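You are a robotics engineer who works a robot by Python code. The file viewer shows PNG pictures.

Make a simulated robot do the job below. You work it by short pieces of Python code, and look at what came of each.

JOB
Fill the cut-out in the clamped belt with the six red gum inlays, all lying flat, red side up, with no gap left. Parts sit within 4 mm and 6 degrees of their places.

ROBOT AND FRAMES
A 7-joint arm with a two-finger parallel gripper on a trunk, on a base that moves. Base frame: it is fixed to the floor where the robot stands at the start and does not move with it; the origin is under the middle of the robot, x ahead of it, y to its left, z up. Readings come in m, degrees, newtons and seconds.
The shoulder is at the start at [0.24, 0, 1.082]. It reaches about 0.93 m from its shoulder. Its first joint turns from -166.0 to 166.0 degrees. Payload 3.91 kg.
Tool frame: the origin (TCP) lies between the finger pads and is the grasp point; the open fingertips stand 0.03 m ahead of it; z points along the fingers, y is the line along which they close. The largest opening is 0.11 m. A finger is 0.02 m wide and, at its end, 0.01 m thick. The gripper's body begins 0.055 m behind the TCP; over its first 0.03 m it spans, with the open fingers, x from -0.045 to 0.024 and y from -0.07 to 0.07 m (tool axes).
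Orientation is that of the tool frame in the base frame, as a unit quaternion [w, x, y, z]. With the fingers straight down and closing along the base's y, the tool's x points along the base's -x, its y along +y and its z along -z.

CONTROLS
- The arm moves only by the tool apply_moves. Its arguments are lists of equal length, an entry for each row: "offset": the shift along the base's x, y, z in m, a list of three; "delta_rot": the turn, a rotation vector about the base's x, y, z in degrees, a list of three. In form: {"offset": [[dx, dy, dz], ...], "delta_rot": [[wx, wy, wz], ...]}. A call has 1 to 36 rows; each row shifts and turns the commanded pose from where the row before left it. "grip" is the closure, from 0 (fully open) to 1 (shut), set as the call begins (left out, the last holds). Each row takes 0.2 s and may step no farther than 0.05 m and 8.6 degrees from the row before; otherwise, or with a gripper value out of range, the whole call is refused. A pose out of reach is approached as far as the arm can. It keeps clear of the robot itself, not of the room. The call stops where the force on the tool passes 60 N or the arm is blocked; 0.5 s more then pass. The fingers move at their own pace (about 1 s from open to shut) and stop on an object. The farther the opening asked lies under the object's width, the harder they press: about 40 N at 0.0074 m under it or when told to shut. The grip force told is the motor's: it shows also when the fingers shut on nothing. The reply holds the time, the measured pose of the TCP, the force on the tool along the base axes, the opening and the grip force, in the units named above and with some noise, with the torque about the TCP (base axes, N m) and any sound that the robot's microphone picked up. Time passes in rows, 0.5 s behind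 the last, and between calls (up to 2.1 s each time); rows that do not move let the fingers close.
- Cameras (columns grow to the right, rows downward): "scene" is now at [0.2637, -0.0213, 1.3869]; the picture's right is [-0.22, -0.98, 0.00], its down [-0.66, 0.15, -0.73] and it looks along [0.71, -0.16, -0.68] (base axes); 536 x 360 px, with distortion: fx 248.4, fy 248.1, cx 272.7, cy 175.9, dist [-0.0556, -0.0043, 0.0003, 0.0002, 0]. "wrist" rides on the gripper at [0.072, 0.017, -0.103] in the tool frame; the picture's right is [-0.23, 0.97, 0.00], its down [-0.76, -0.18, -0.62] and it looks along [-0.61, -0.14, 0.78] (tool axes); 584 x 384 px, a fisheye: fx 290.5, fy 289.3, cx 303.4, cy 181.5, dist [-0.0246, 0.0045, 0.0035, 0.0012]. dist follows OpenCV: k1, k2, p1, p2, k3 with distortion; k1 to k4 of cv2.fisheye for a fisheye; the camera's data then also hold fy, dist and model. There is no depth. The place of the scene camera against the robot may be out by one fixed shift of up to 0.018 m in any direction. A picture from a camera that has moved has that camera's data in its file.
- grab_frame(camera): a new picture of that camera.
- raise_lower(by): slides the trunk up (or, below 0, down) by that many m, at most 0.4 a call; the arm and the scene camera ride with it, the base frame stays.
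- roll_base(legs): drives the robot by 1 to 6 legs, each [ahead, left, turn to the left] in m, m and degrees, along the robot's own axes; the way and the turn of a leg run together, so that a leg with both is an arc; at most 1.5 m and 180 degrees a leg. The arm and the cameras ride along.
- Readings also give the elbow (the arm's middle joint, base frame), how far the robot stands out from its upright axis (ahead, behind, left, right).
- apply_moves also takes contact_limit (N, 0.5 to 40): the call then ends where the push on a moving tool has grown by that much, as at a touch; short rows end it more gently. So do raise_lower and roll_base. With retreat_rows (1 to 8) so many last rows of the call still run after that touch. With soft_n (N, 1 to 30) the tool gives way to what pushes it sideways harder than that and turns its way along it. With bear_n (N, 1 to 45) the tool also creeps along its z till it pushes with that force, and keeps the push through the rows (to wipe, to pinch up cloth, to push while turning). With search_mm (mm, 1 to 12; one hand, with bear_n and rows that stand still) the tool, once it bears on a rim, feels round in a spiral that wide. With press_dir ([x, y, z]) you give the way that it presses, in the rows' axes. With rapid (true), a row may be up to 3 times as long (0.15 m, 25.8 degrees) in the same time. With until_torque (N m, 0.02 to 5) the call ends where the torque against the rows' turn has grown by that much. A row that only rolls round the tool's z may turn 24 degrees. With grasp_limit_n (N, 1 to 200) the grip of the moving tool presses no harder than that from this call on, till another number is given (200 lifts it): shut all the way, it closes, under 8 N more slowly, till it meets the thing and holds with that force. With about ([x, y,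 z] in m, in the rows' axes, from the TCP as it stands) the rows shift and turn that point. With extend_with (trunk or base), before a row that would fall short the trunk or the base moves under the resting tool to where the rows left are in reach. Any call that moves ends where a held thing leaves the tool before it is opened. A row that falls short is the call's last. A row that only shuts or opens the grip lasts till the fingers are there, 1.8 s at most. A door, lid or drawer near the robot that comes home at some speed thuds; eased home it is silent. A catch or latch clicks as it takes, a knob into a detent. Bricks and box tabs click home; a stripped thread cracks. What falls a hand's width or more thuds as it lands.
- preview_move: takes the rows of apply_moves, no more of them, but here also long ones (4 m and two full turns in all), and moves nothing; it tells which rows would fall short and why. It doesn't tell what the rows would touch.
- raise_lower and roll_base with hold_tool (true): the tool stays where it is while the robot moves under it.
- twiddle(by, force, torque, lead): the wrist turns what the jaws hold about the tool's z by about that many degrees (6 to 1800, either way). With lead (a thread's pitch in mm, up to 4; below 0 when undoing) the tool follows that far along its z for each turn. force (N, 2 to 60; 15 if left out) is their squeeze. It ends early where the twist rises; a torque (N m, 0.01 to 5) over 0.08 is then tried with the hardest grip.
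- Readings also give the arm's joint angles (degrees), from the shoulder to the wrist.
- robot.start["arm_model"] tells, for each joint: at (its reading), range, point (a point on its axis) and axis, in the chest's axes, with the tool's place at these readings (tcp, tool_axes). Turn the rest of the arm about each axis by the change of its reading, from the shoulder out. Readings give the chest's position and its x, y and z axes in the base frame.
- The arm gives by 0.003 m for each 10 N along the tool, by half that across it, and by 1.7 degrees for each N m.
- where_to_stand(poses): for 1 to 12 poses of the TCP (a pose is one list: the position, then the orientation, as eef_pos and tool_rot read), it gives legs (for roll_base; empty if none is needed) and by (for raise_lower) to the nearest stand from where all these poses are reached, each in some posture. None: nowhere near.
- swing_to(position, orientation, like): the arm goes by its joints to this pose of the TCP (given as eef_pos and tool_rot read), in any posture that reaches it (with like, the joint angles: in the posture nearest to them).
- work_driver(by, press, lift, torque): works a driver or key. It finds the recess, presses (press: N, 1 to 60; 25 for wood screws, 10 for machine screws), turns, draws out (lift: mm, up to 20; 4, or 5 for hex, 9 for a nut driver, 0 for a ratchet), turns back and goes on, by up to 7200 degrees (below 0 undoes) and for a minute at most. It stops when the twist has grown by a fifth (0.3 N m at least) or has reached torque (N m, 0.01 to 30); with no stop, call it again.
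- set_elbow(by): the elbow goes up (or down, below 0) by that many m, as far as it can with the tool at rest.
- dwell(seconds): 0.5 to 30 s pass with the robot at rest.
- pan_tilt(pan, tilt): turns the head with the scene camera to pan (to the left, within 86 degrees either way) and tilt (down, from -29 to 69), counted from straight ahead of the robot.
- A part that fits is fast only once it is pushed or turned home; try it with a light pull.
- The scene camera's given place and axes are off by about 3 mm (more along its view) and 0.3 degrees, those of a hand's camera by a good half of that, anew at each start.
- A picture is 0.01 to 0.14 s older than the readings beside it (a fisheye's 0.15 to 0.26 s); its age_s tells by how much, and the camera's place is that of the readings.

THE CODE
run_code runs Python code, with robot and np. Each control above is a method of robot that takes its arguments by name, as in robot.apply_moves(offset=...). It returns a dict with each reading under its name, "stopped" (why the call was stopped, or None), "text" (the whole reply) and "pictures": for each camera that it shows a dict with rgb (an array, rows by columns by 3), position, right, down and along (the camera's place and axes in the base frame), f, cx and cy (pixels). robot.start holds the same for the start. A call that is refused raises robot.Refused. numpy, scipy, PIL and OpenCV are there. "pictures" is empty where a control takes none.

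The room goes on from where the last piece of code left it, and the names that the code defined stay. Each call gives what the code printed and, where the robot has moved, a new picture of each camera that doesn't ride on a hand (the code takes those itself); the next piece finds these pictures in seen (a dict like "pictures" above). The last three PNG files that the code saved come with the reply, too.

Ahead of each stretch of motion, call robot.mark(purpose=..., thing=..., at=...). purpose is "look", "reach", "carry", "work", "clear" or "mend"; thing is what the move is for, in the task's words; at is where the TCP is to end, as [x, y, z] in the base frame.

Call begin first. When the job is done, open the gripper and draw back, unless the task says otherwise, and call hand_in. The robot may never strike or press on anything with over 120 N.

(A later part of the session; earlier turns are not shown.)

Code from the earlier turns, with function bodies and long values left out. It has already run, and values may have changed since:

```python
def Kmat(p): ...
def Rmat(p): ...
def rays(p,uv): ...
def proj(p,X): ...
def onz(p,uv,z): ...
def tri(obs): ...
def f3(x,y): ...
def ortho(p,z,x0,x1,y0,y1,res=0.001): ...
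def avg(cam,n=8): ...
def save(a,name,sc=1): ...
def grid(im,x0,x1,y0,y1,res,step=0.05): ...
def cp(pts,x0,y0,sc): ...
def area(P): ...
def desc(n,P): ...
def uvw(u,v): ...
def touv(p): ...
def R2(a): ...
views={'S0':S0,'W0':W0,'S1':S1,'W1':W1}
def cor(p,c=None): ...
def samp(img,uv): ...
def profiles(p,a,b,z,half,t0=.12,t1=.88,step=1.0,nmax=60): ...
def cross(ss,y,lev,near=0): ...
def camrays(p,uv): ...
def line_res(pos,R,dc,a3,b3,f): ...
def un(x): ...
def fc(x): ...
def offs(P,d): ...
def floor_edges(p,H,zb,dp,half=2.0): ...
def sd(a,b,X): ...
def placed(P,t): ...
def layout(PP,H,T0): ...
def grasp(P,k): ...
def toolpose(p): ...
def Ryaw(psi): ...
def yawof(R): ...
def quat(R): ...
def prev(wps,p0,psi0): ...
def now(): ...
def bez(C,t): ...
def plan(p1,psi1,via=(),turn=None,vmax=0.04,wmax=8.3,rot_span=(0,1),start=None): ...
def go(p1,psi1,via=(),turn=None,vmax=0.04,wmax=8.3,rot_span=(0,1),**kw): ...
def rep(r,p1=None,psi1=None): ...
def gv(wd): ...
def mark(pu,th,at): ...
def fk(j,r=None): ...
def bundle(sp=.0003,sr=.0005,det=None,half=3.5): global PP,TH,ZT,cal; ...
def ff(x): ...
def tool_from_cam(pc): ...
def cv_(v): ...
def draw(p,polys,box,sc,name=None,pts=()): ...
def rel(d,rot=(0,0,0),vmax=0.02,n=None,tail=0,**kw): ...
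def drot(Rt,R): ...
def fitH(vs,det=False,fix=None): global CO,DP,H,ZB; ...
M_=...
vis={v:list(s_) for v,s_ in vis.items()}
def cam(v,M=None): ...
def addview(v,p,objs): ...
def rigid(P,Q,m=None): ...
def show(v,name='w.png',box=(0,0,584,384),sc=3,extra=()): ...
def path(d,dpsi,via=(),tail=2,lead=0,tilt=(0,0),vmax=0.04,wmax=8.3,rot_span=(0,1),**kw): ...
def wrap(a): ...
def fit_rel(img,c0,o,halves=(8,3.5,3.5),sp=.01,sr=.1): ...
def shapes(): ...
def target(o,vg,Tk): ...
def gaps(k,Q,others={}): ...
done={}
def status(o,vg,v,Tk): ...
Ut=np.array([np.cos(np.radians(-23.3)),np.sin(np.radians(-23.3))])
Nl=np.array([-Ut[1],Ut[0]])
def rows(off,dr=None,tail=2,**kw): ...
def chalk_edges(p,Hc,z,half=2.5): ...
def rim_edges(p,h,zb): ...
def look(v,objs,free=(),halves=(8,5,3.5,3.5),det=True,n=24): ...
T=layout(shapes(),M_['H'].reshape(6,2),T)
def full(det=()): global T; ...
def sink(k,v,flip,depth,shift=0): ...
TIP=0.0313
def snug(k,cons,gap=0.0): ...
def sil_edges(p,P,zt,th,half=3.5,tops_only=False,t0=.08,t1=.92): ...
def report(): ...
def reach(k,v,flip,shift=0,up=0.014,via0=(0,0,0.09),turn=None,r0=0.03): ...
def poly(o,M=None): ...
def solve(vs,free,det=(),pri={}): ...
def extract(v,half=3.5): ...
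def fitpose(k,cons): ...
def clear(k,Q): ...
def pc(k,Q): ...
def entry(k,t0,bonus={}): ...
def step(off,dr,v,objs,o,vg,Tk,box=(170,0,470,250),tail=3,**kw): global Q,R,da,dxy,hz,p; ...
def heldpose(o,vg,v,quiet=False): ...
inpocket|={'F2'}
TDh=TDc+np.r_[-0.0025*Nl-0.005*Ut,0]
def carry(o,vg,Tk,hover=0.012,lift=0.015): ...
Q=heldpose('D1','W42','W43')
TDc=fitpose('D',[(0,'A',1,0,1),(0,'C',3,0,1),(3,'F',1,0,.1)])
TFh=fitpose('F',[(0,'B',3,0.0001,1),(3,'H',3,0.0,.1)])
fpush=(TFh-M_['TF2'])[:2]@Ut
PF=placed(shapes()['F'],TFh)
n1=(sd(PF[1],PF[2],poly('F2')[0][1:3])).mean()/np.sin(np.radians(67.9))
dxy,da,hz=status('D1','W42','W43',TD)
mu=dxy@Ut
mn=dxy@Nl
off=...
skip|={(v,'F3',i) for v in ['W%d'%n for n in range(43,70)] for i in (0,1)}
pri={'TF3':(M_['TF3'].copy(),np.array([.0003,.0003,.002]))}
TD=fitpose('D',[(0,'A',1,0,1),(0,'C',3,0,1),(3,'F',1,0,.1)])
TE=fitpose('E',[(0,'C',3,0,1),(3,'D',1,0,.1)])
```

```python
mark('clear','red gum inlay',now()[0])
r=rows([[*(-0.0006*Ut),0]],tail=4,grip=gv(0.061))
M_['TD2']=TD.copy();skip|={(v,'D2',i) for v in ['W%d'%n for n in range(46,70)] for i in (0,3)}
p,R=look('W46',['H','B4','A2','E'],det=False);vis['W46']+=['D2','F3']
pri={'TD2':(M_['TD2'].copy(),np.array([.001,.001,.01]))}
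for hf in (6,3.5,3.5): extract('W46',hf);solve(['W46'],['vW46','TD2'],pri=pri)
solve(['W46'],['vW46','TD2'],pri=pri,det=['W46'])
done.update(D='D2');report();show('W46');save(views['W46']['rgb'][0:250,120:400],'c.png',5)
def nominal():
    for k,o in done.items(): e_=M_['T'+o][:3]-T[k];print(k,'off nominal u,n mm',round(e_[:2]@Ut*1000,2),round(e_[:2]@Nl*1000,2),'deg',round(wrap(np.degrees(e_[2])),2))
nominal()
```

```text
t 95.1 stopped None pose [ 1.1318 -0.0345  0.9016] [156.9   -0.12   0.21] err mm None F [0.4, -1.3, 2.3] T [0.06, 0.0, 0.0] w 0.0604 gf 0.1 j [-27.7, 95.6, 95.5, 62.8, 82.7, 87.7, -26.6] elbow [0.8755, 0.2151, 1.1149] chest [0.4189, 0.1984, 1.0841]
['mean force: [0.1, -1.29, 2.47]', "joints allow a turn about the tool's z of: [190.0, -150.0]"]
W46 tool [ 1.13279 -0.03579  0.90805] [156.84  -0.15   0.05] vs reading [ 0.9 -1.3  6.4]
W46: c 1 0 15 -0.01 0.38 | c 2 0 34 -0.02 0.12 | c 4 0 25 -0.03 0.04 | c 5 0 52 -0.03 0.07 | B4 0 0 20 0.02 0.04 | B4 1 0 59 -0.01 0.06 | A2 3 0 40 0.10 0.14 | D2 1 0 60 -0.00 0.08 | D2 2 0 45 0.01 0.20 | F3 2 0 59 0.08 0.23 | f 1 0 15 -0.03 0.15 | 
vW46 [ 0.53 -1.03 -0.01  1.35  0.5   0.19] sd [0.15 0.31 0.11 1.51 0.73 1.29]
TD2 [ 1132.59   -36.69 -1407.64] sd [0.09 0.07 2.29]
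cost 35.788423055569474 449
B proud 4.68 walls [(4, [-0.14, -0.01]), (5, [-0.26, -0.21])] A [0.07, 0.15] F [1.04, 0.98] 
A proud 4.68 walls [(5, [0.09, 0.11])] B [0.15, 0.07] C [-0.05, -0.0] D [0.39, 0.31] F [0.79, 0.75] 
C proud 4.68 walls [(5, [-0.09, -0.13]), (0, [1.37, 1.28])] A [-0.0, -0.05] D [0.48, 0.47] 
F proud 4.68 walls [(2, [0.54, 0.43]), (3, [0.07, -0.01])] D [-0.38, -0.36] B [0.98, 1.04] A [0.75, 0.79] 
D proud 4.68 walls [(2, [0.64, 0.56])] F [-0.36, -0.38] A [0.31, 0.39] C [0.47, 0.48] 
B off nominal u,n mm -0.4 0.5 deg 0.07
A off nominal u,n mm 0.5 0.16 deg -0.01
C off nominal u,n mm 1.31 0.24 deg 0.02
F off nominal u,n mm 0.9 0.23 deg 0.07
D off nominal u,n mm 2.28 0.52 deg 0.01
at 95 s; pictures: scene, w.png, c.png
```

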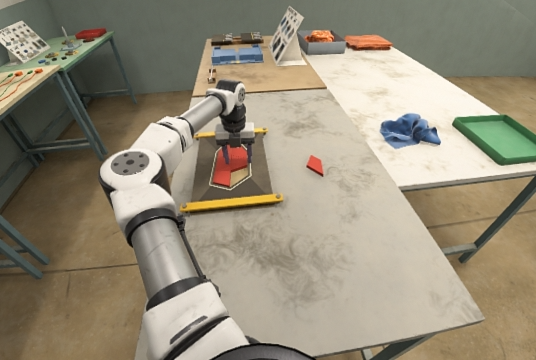

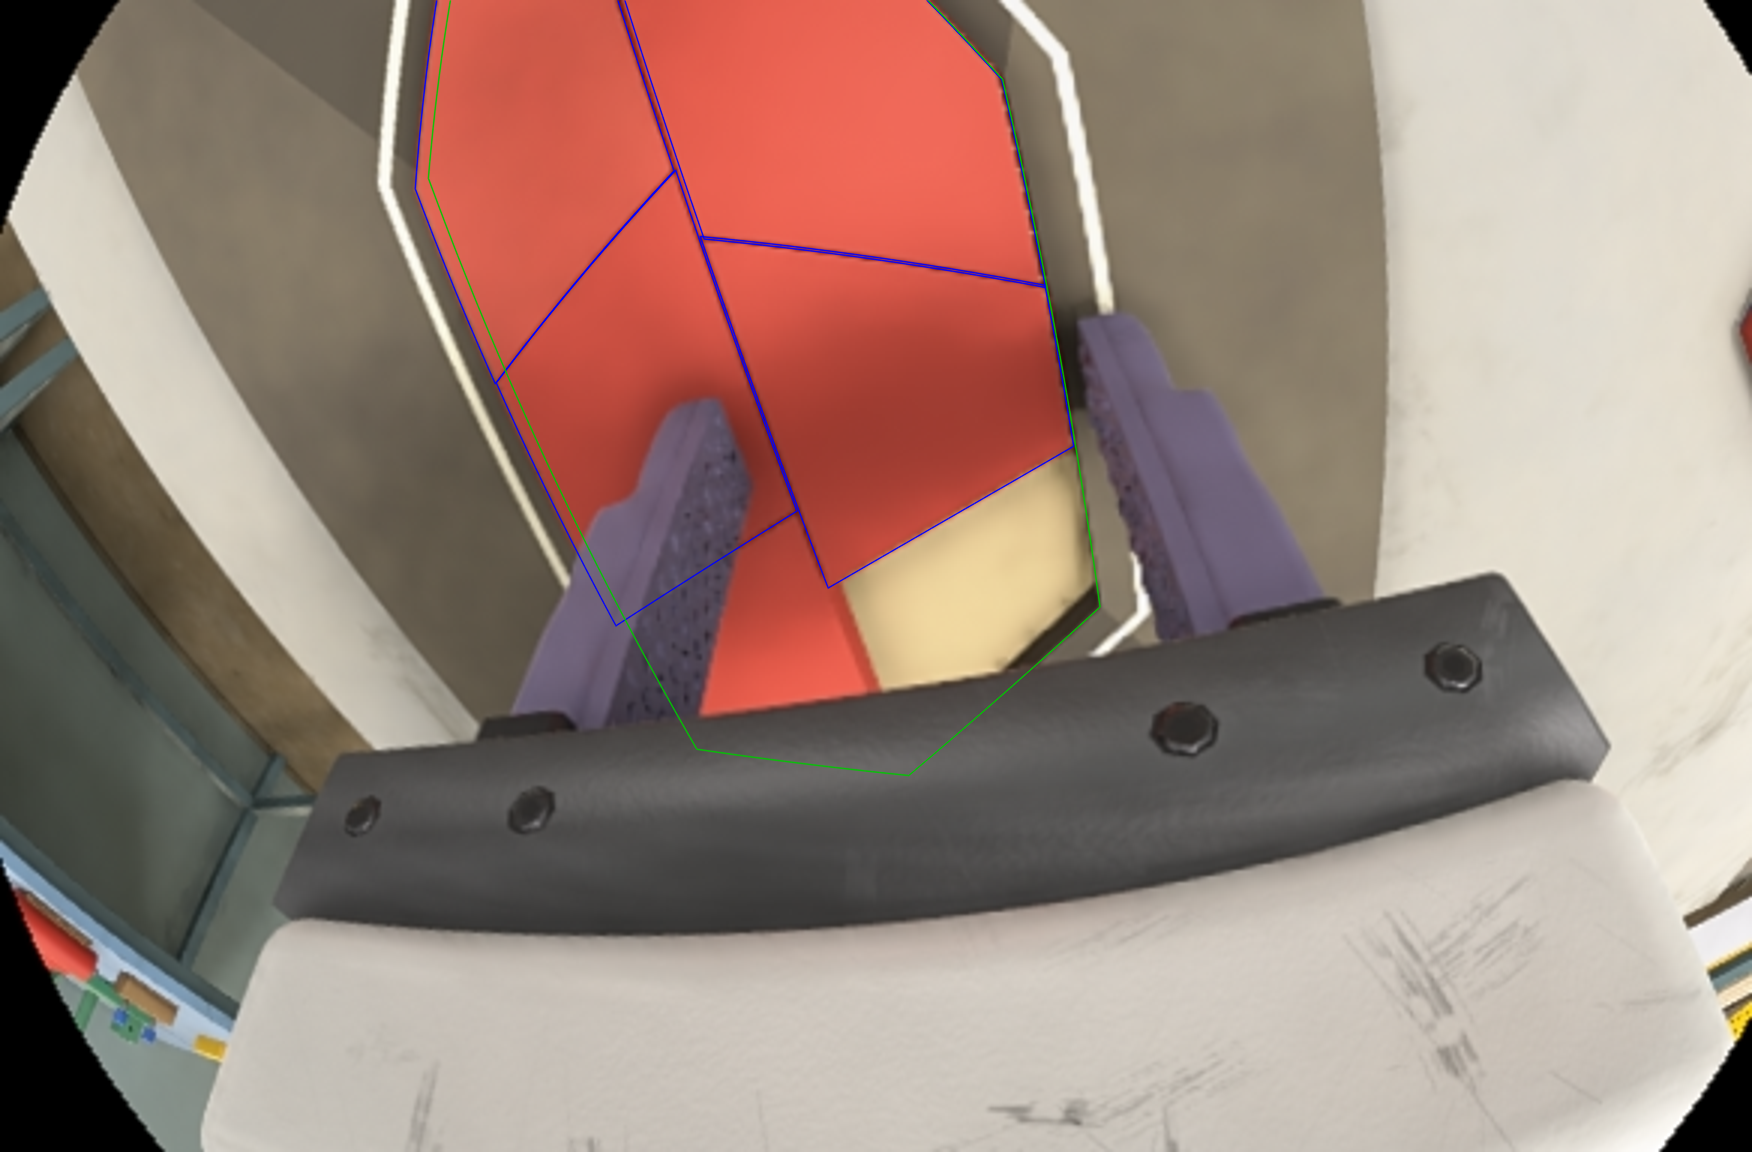

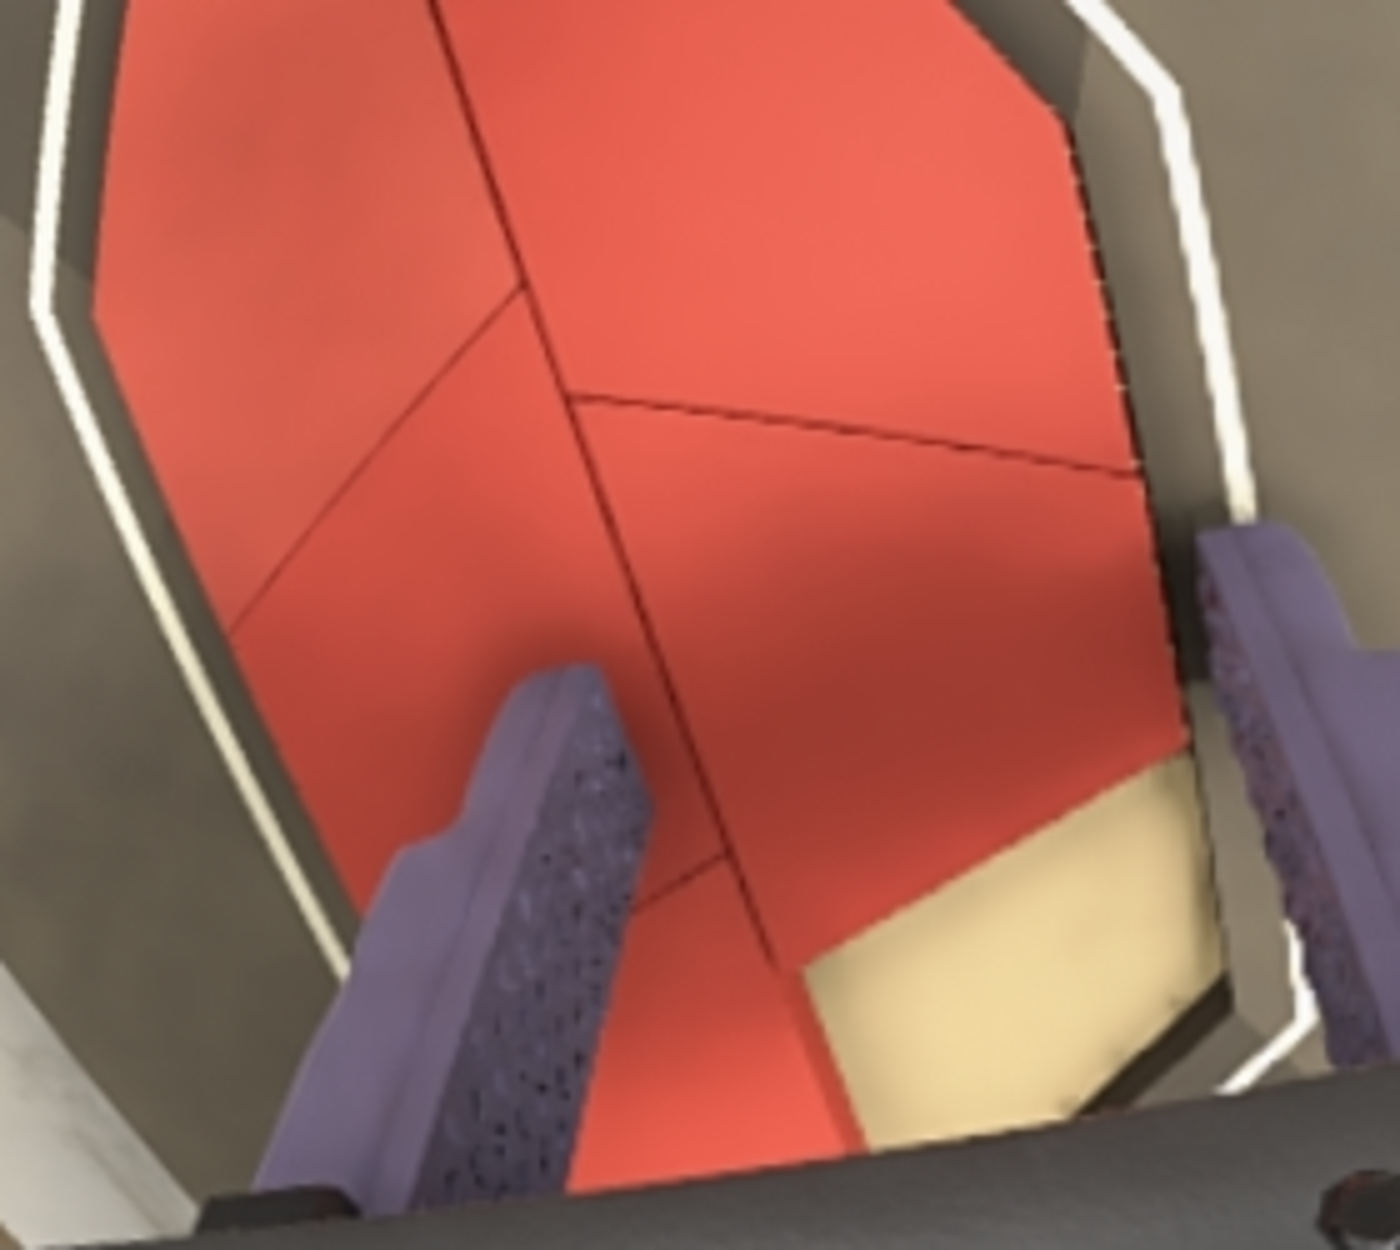

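```python
r=reach('E','W46',0,shift=0.002,via0=(0,0,0.07))
p,R=look('W47',['E'],det=False)
full(['W47']);desc('E',shapes()['E']);d,da=sink('E','W47',0,0.008,0.002);show('W47','c.png')
assert np.linalg.norm(d[:2])<0.006 and -0.02<d[2]<-0.009
pb=tool_from_cam(cam('W47'))[0];d=d*[.4,.4,1]+[0,0,0.003]
r=rel(d,[0,0,da*.5],vmax=.012,tail=2)
p,R=look('W48',['E'],det=False);print('cmd',d*1000,'got',(p-pb)*1000);d,da=sink('E','W48',0,0.008,0.002);pb=p
r=rows([d],[da],tail=6,grip=1.0,grasp_limit_n=20)
M_['TE1']=np.r_[shapes()['E'].mean(0),0.];p,R=look('W49',['E1'],['TE1']);show('W49');print('cmd',d*1000,'got',(p-pb)*1000,'depth',M_['ZT']-p[2]+TIP,grasp(poly('E1')[0],'E'))
```

```text
reach [-0.11049835 -0.21965534 -0.00295791] 41.30939432375851
t 97.8 stopped None pose [ 1.0225 -0.2553  0.8986] [-162.11   -0.24   -0.02] err mm [ 1.1 -1.2 -0.1] F [-0.1, -0.4, 0.5] T [-0.03, -0.03, -0.04] w 0.0713 gf 0.1 j [-4.0, 96.5, 98.3, 59.0, 80.4, 86.3, -87.2] elbow [0.8609, 0.0709, 1.1178] chest [0.4205, 0.199, 1.0835]
['mean force: [-0.18, 0.07, -0.29]', "joints allow a turn about the tool's z of: [260.0, -80.0]"]
W47 tool [ 1.02292 -0.25416  0.90598] [-162.12    0.04   -0.12] vs reading [0.4 1.1 7.4]
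W47: E 0 0 60 0.01 0.09 | E 1 0 60 -0.02 0.08 | E 2 0 60 0.01 0.10 | E 3 1 60 -0.01 0.11 | E 3 0 22 -0.10 0.17 | 
calW [ 0.99  2.77 -0.79  1.15 -0.93  0.44] sd [0.25 1.49 1.88 0.61 0.76 0.84]
calS [-7.55  1.84 -3.98 -2.88 -0.78  4.24] sd [0.81 1.86 1.76 1.01 1.19 0.98]
ZT [868.07] sd [2.4]
TH [12.02] sd [0.03]
H [1082.58   68.15 1043.25   29.75 1066.91  -38.29 1168.25  -79.66 1271.42  -68.76 1217.82    3.69] sd [0.27 0.27 0.25 0.24 0.24 0.24 0.28 0.28 0.35 0.33 0.31 0.31]
ZB [871.64] sd [2.4]
CO [9.31] sd [0.04]
bias [23.45 47.47 22.44 45.77] sd [13.59 45.64 12.95 38.66]
BV [ 0.12 -0.14] sd [0.03 0.02]
PR [4.75] sd [0.05]
vW47 [-0.79 -0.34 -0.2  -5.11 -0.53 -0.89] sd [0.5  0.46 0.32 2.15 2.24 1.7 ]
cost 1234.9528023922792 22747
gaps wall/join mm [0.21421989 0.76930237] rms 0.07 max 0.17
{'ZT': array([0.86807]), 'TH': array([0.01202]), 'ZB': array([0.87164]), 'CO': array([0.00931])} proud {'B': np.float64(4.75), 'A': np.float64(4.75), 'C': np.float64(4.75), 'F': np.float64(4.75), 'D': np.float64(4.75)}
B walls [(4, [-0.12, 0.01]), (5, [-0.21, -0.14])] A [-0.02, 0.06] F [2.24, 2.27] 
A walls [(5, [0.03, 0.11])] B [0.06, -0.02] C [0.06, 0.12] D [0.34, 0.35] F [2.03, 2.01] 
C walls [(5, [-0.09, -0.13]), (0, [1.35, 1.26])] A [0.12, 0.06] D [0.42, 0.44] 
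F walls [(2, [1.01, 0.81]), (3, [35.9, 35.56])] D [-69.33, -69.36] B [2.27, 2.24] A [2.01, 2.03] 
D walls [(2, [0.7, 0.56])] F [-69.36, -69.33] A [0.35, 0.34] C [0.44, 0.42] 
E c [ 1.0179 -0.2566] area 2829 L [67.1 71.7 41.  56.4] dir [-162.6  -29.6   18.8  131.3] ang [113.8  47.1 131.6  67.5]
to go [ -0.62  -1.18 -14.95] 0.3
t 98.9 stopped None pose [ 1.0213 -0.2551  0.8868] [-162.08   -0.09    0.02] err mm [-0.9  0.7  0.1] F [-0.5, 0.0, -0.3] T [0.01, 0.04, 0.0] w 0.0713 gf 0.0 j [-3.8, 95.6, 98.8, 59.0, 80.9, 85.4, -87.3] elbow [0.8606, 0.068, 1.1147] chest [0.4205, 0.199, 1.0836]
['mean force: [-0.55, -0.28, -0.33]', "joints allow a turn about the tool's z of: [260.0, -80.0]"]
W48 tool [ 1.02209 -0.25535  0.89512] [-162.28    0.14   -0.23] vs reading [ 0.8 -0.3  8.3]
cmd [ -0.24698144  -0.47294601 -11.95093644] got [ -0.77543587  -1.14353183 -11.20792924]
to go [ 0.16 -0.04 -3.74] 0.38
t 100.5 stopped None pose [ 1.0213 -0.2567  0.8827] [-161.66   -0.25    0.1 ] err mm None F [-0.8, 0.6, -0.7] T [-0.02, -0.01, 0.0] w 0.0516 gf 19.8 j [-3.8, 95.4, 98.9, 59.0, 81.0, 85.2, -87.8] elbow [0.8611, 0.0694, 1.1106] chest [0.4205, 0.199, 1.0836]
['mean force: [0.19, -0.08, 0.1]', "joints allow a turn about the tool's z of: [260.0, -80.0]"]
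W49: E1 0 0 38 -0.01 0.10 | E1 1 0 60 -0.03 0.09 | E1 2 0 30 -0.00 0.07 | E1 3 1 60 0.00 0.06 | 
vW49 [-0.    0.67 -0.85 -3.05 -0.28 -0.21] sd [1.2  0.96 0.77 2.35 2.71 2.82]
TE1 [1017.45 -257.41    0.05] sd [1.23 1.26 3.06]
cost 9.470428077904671 210
W49 tool [ 1.02151 -0.25643  0.89139] [-161.76   -0.14   -0.03] vs reading [0.3 0.2 8.7]
cmd [ 0.15798227 -0.03883319 -3.74300721] got [-0.57659543 -1.07652095 -3.72605505] depth [0.00798305] (array([ 1.02369747, -0.25557804]), np.float64(-161.8913250230738), np.float64(0.05228481240553761), np.float64(0.01884781323680884))
at 101 s; pictures: scene, c.png, w.png
```

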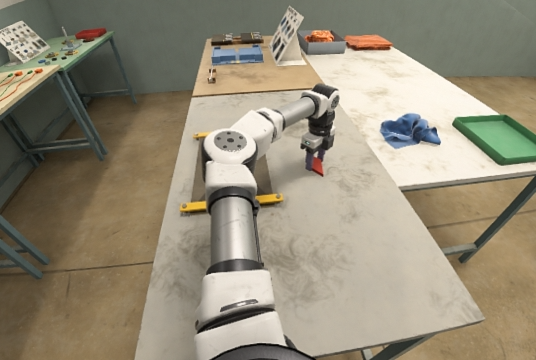

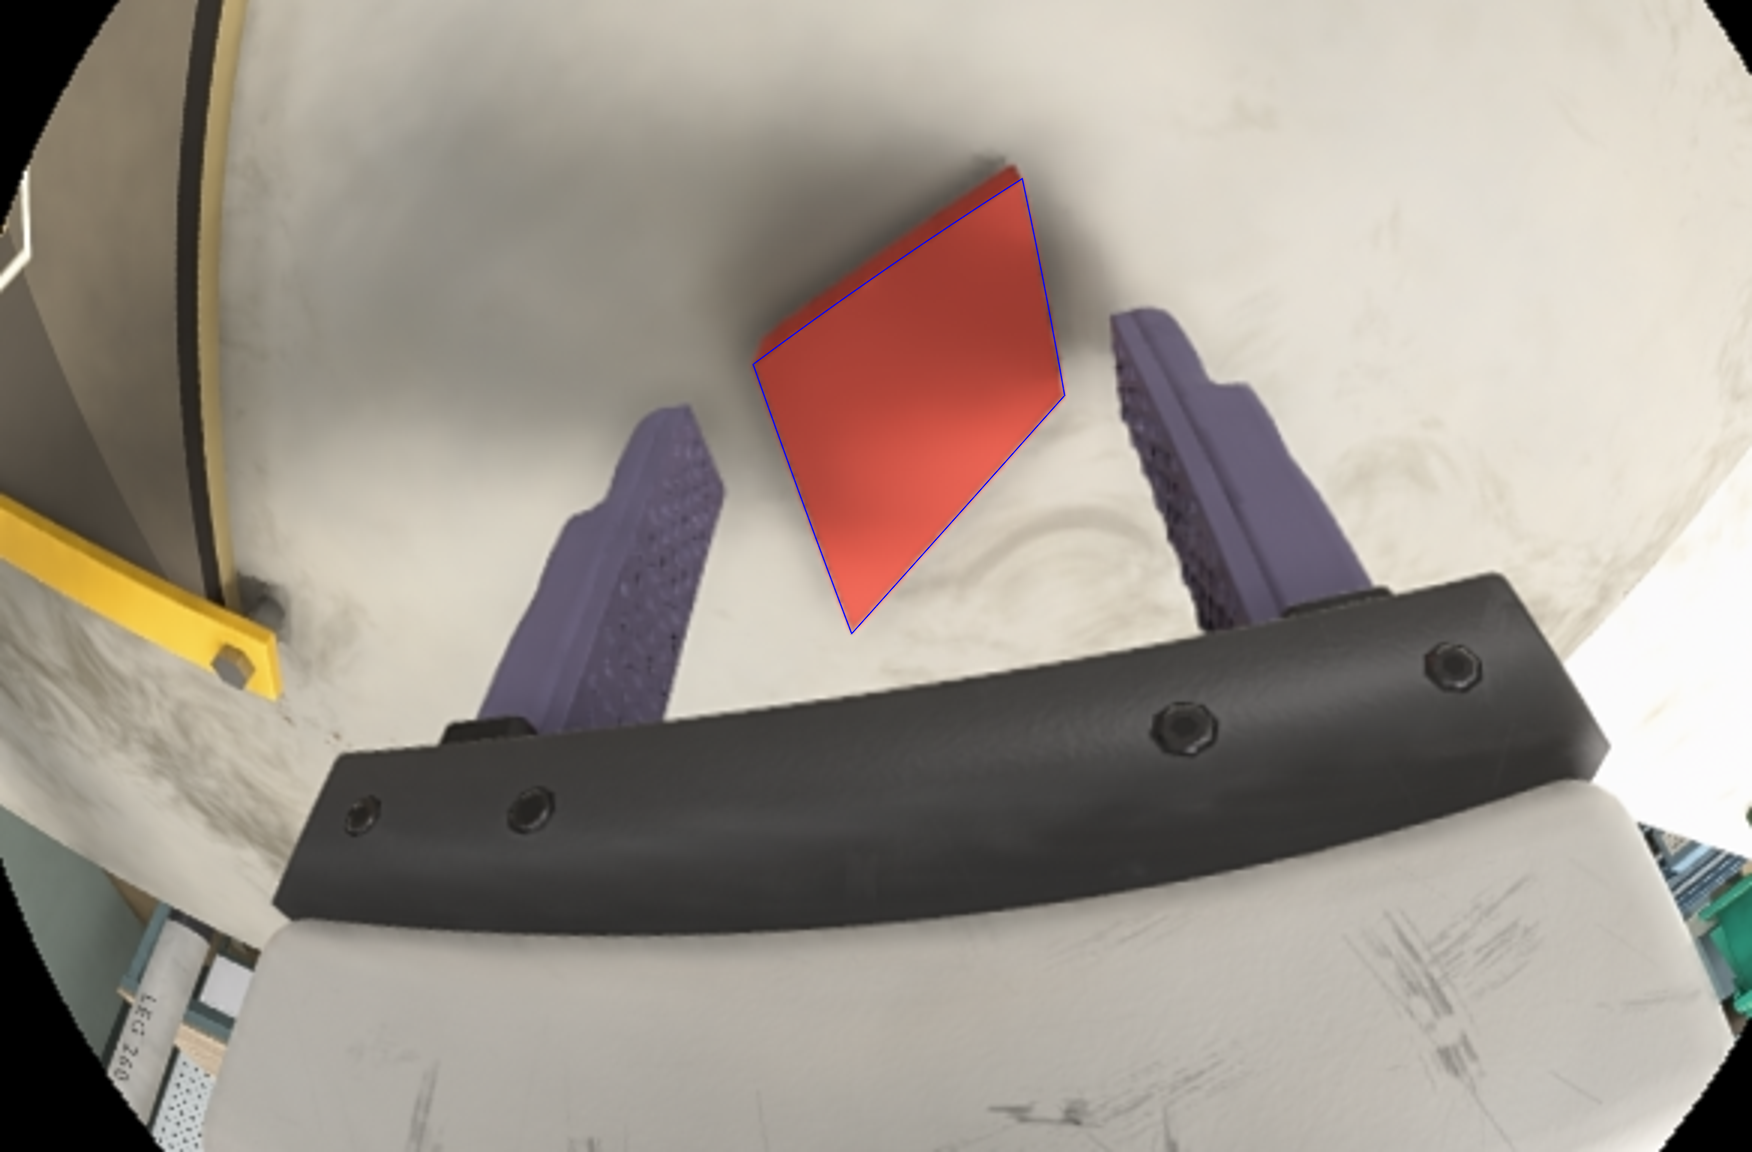

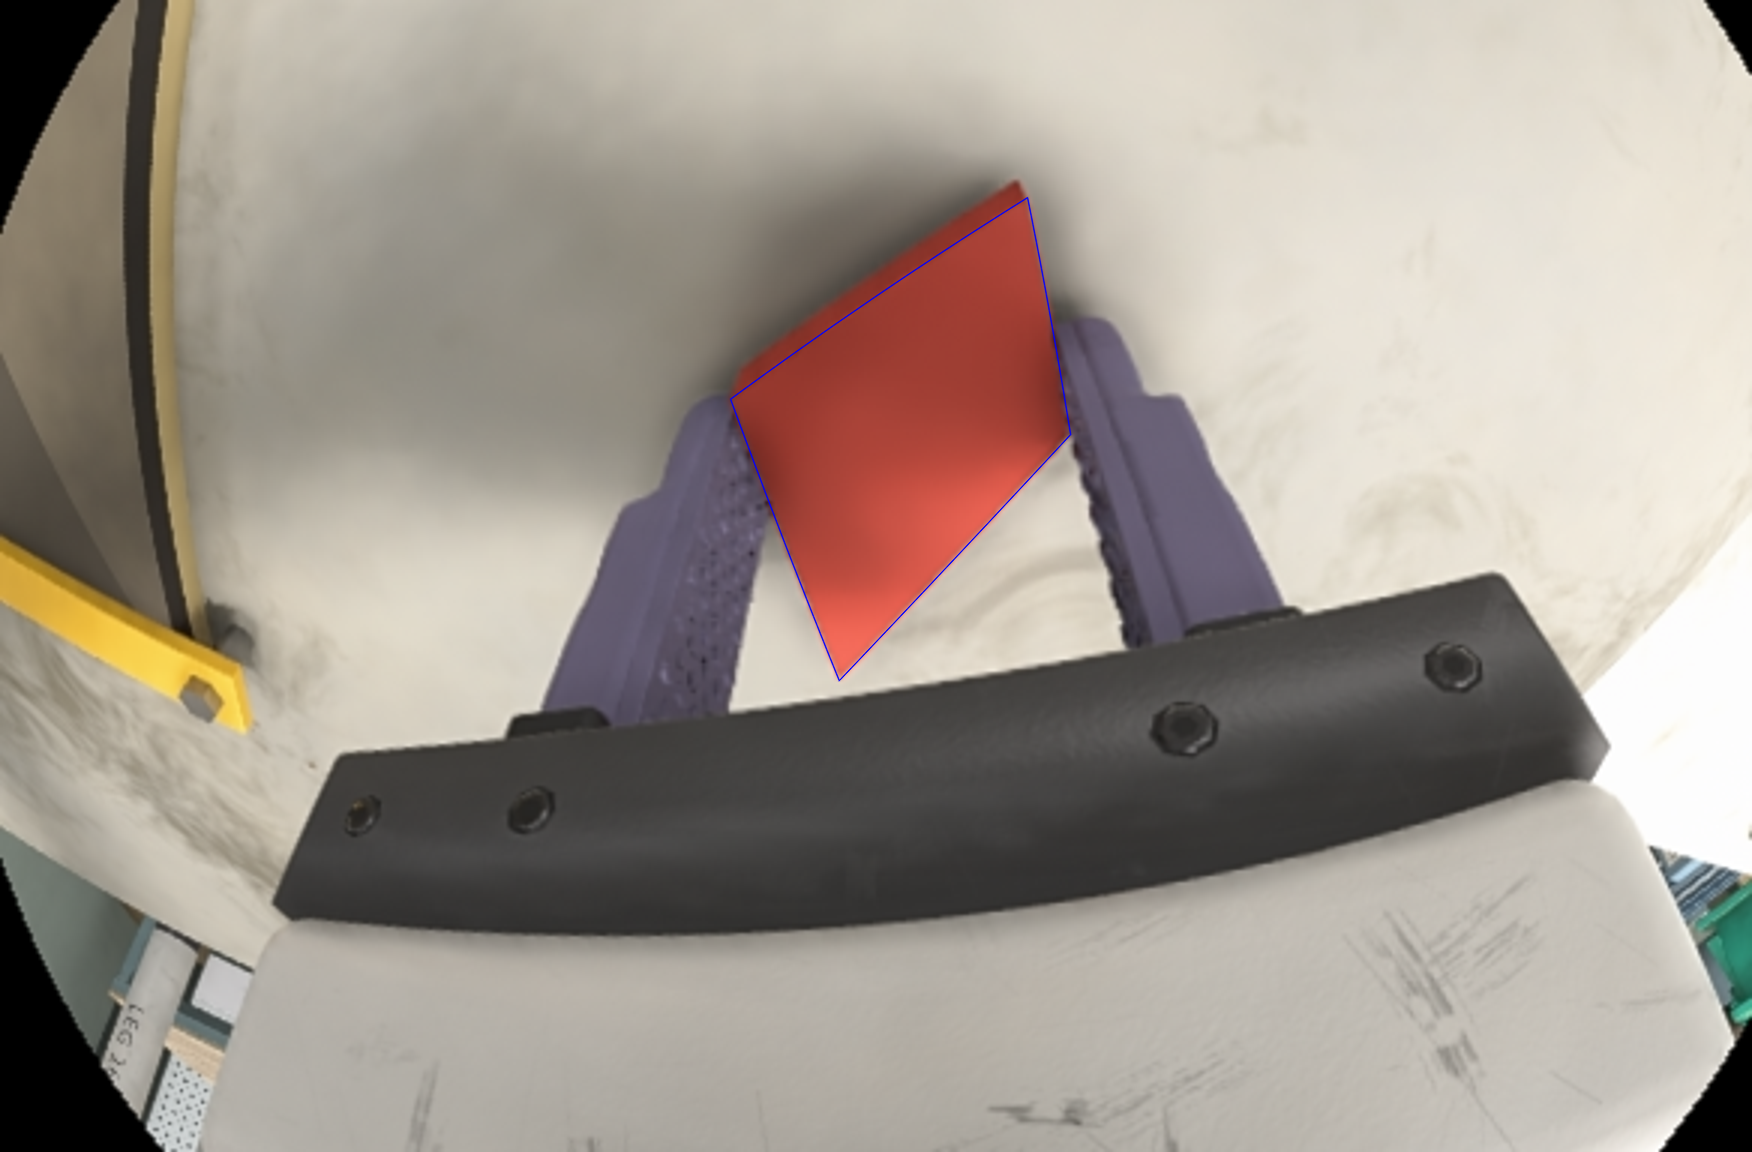

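```python
M_['TF3']=T['F'].copy();M_['TF3']=fitpose('F',[(2,'H',2,0.0005,1),(3,'H',3,0,1)])
def full(det=()):
    global T
    solve(list(views),[k for k in M_ if k!='DP'],det=det,pri={k:(M_[k].copy(),np.array([.002,.002,.02])) for k in M_ if k[0]=='T' and k!='TH'});T=layout(shapes(),M_['H'].reshape(6,2),T);report()
TE=fitpose('E',[(0,'C',3,0,1),(3,'D',1,0.0014,.1)]);pc('E',placed(shapes()['E'],TE));print((TE-T['E'])[:2]@Ut)
TEh=TE+np.r_[-0.002*Nl-0.0005*Ut,0];pc('E',placed(shapes()['E'],TEh))
r=carry('E1','W49',TEh)
skip|={(v,'C2',3) for v in ['W%d'%n for n in range(50,70)]}
p,R=look('W50',['H','A2','C2','D2']);dxy,da,hz=status('E1','W49','W50',TE);Q=heldpose('E1','W49','W50');pc('E',Q);show('W50',extra=[(Q,0,(0,255,255))]);print(dxy@Ut,dxy@Nl)
```

```text
walls [(2, [0.54, 0.46]), (3, [-0.01, 0.01])] D [-0.26, -0.13] B [0.8, 0.96] A [0.73, 0.78] 
 walls [(1, [1.71, 2.13]), (2, [1.22, 1.3])] D [1.27, 1.52] C [0.0, -0.0] 
 clear {'w0': 1.26, 'w1': 1.71, 'w2': 1.22, 'C': -0.0, 'D': 1.27}
0.0014098334839409113
 clear {'w0': 1.56, 'w1': -0.01, 'w2': -0.77, 'C': 2.0, 'D': 2.53}
carry [0.06287461 0.23831269 0.01258336] -40.86632921795075
t 101.4 stopped None pose [ 1.0221 -0.2564  0.8977] [-161.64   -0.24    0.09] err mm None F [-0.6, 0.0, -0.8] T [-0.05, -0.03, 0.03] w 0.0516 gf 19.9 j [-3.8, 96.5, 98.4, 58.8, 80.4, 86.2, -87.6] elbow [0.8609, 0.0646, 1.1213] chest [0.4206, 0.1989, 1.0835]
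["joints allow a turn about the tool's z of: [260.0, -80.0]"]
in-hand shift mm [-0.26 -0.07 -0.17] rot deg [ 0.45 -0.21 -0.04] rms 0.07 [(0, 39), (1, 60), (2, 30), (3, 60)]
t 103.9 stopped None pose [ 1.084  -0.0169  0.9101] [157.84  -0.29   0.24] err mm [-1.   1.2 -0.2] F [-0.1, -0.4, -0.6] T [0.02, -0.02, 0.03] w 0.0516 gf 19.5 j [-36.3, 97.4, 94.0, 79.6, 82.4, 87.4, -35.6] elbow [0.8622, 0.2686, 1.1286] chest [0.4193, 0.1994, 1.0831]
['mean force: [0.18, -0.01, -0.5]', "joints allow a turn about the tool's z of: [200.0, -140.0]"]
W50: c 0 0 21 0.02 0.09 | c 2 0 48 -0.11 0.11 | c 5 0 84 -0.06 0.06 | A2 3 0 60 0.15 0.06 | C2 1 0 55 -0.06 0.13 | C2 2 0 20 -0.03 0.19 | D2 1 0 57 0.01 0.08 | D2 2 0 46 0.36 0.30 | 
vW50 [-0.1   0.07  0.13 -0.84  0.85  3.15] sd [0.25 0.17 0.08 0.8  1.25 1.16]
cost 46.087921658313626 413
W50 tool [ 1.08443 -0.01702  0.9175 ] [157.63  -0.13   0.01] vs reading [ 0.4 -0.1  7.4]
 in hand [ 0.03 -0.07] 0.02 0 0 15 0.23 | 1 0 60 0.08 | 2 0 31 -0.00 | 3 1 58 0.27 | 3 0 29 -0.13 | 
need xy mm [1.2  0.54] yaw -0.28 bottom over belt [10.6 10.6 10.5 10.5] tips over belt [14.6]
 walls [(1, [0.12, 0.89]), (2, [0.23, 0.5])] D [2.3, 2.82] C [0.92, 1.24] 
 in hand [ 0.03 -0.07] 0.02 0 0 15 0.23 | 1 0 60 0.08 | 2 0 31 -0.00 | 3 1 58 0.27 | 3 0 29 -0.13 | 
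 clear {'w0': 0.79, 'w1': 0.12, 'w2': 0.23, 'C': 0.92, 'D': 2.3}
0.0008905261827168428 0.0009753016959929886
at 104 s; pictures: scene, w.png
```

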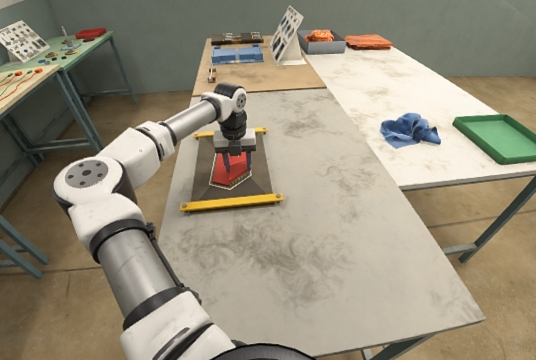

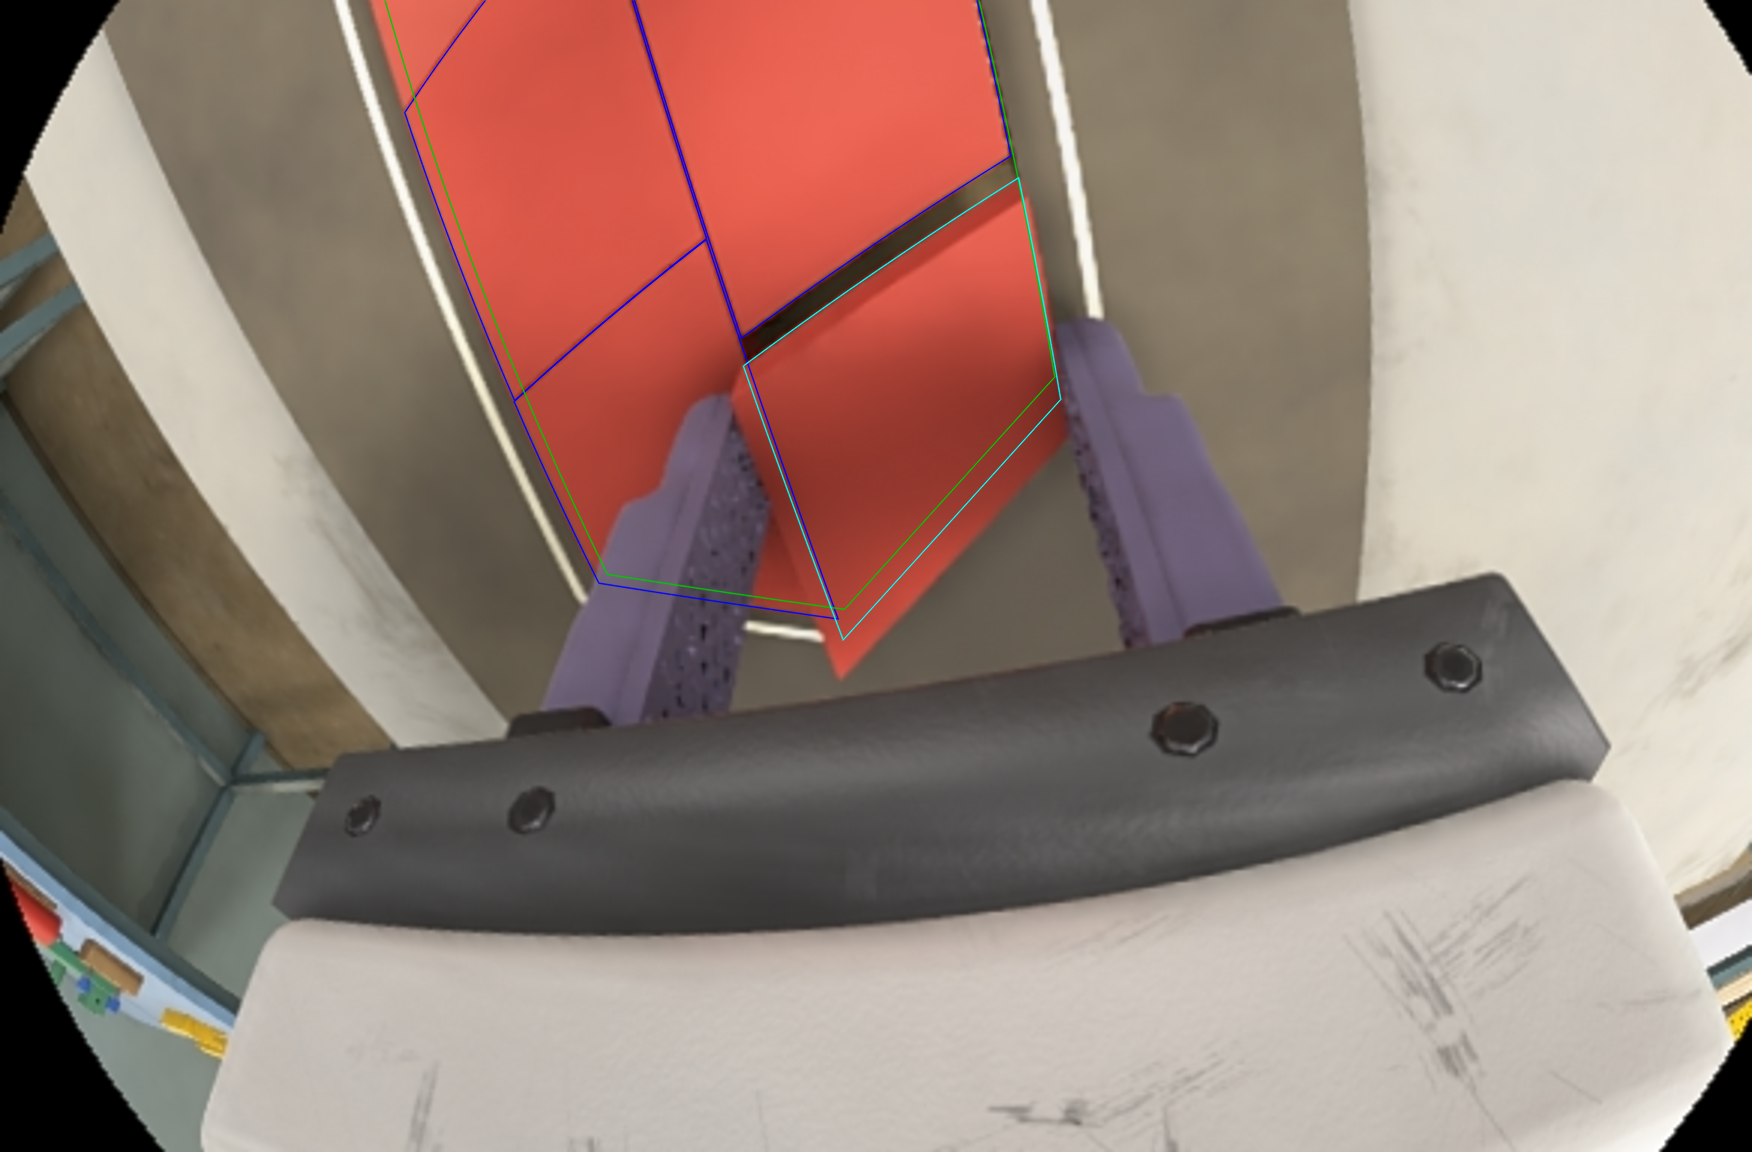

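```python
r=step([[*(-0.0004*Nl),-0.005],[*(0.0002*Ut),-0.0042],[*(0.0004*Ut+0.0025*Nl),0]],[da*.7],'W51',['H','A2','C2','D2'],'E1','W49',TE,box=(120,0,400,250))
```

```text
t 105.2 stopped None pose [ 1.0851 -0.0157  0.902 ] [157.33  -0.23   0.14] err mm None F [-0.7, -2.0, 2.3] T [0.0, 0.02, 0.02] w 0.0516 gf 19.2 j [-36.2, 96.7, 94.6, 79.3, 82.9, 86.7, -34.9] elbow [0.8629, 0.2666, 1.1177] chest [0.419, 0.1993, 1.0832]
['mean force: [0.01, -1.64, 2.17]', "joints allow a turn about the tool's z of: [200.0, -140.0]"]
W51 tool [ 1.08603 -0.01672  0.90859] [157.25  -0.05  -0.06] vs reading [ 0.9 -1.1  6.6]
cmd [ 1.38  1.69 -9.2 ] got [ 1.6   0.3  -8.91]
 in hand [ 0.15 -0.4 ] 0.59 0 0 4 1.33 | 1 0 60 -0.04 | 2 0 31 0.04 | 3 0 45 0.00 | 
need xy mm [-0.21  0.64] yaw -0.47 bottom over belt [1.6 1.7 1.6 1.6] tips over belt [5.6]
 walls [(1, [1.24, 2.24]), (2, [0.65, 1.06])] D [0.76, 1.47] C [0.41, 0.96] 
 in hand [ 0.15 -0.4 ] 0.59 0 0 4 1.33 | 1 0 60 -0.04 | 2 0 31 0.04 | 3 0 45 0.00 | 
 clear {'w0': 1.84, 'w1': 1.24, 'w2': 0.65, 'C': 0.41, 'D': 0.76}
at 105 s; pictures: scene, w.png
```

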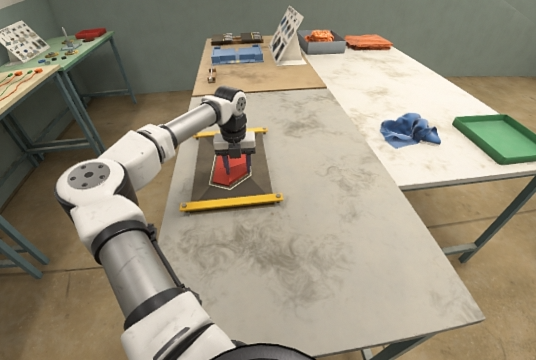

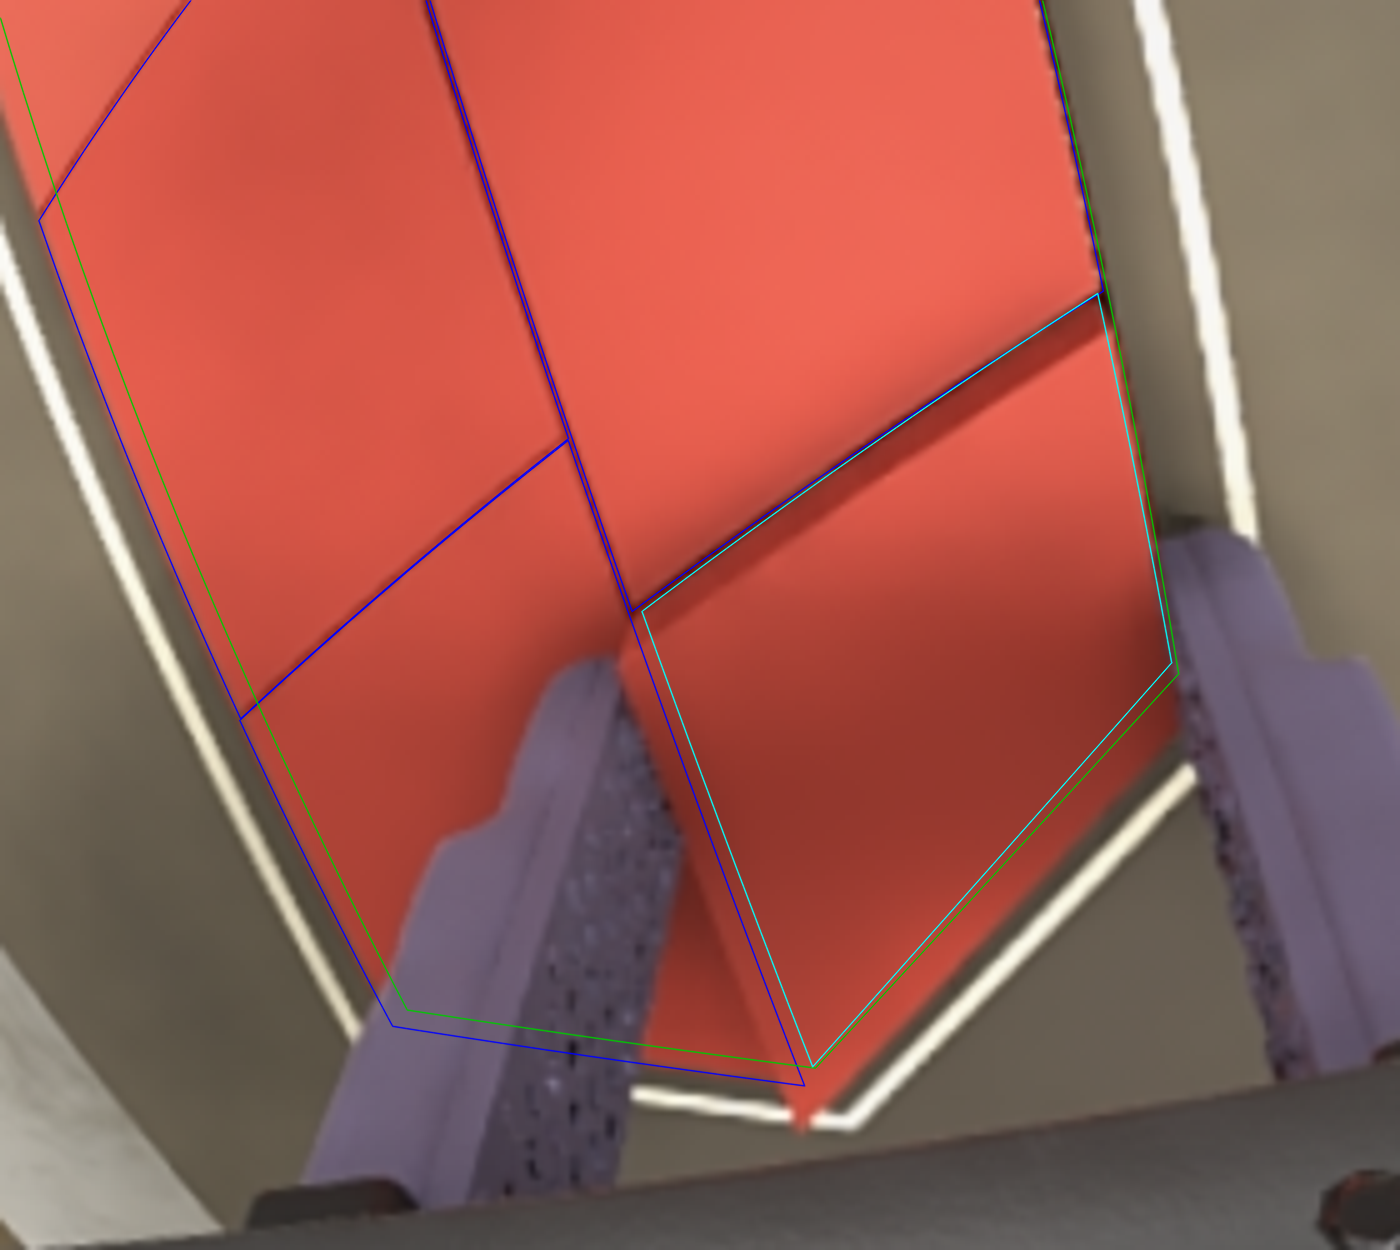

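```python
save(np.hstack([views[v]['rgb'][40:240,225:375] for v in('W50','W51')]),'c.png',5)
r=step([[*(0.0008*Nl),0.0006]],[-0.2],'W52',['H','A2','C2','D2'],'E1','W49',TE,box=(120,0,400,250),tail=2)
```

```text
t 105.9 stopped None pose [ 1.0858 -0.0169  0.9011] [157.33  -0.17  -0.01] err mm None F [-1.6, -4.5, 1.5] T [-0.08, 0.01, 0.06] w 0.0516 gf 19.5 j [-36.4, 96.7, 94.5, 79.3, 82.8, 86.6, -34.8] elbow [0.8606, 0.2708, 1.12] chest [0.419, 0.1992, 1.0831]
['mean force: [-1.93, -3.89, 1.06]', "joints allow a turn about the tool's z of: [200.0, -140.0]"]
W52 tool [ 1.08614 -0.01646  0.9087 ] [157.31   0.04  -0.25] vs reading [0.3 0.5 7.6]
cmd [0.32 0.73 0.6 ] got [0.11 0.26 0.12]
 in hand [ 0.18 -0.44] 0.57 0 0 4 1.23 | 1 0 60 -0.05 | 2 0 31 0.06 | 3 0 45 0.08 | 
need xy mm [-0.26  0.54] yaw -0.5 bottom over belt [1.6 1.7 1.8 1.8] tips over belt [5.8]
 walls [(1, [1.28, 2.33]), (2, [0.75, 1.19])] D [0.69, 1.43] C [0.3, 0.89] 
 in hand [ 0.18 -0.44] 0.57 0 0 4 1.23 | 1 0 60 -0.05 | 2 0 31 0.06 | 3 0 45 0.08 | 
 clear {'w0': 1.8, 'w1': 1.28, 'w2': 0.75, 'C': 0.3, 'D': 0.69}
at 106 s; pictures: scene, c.png, w.png
```

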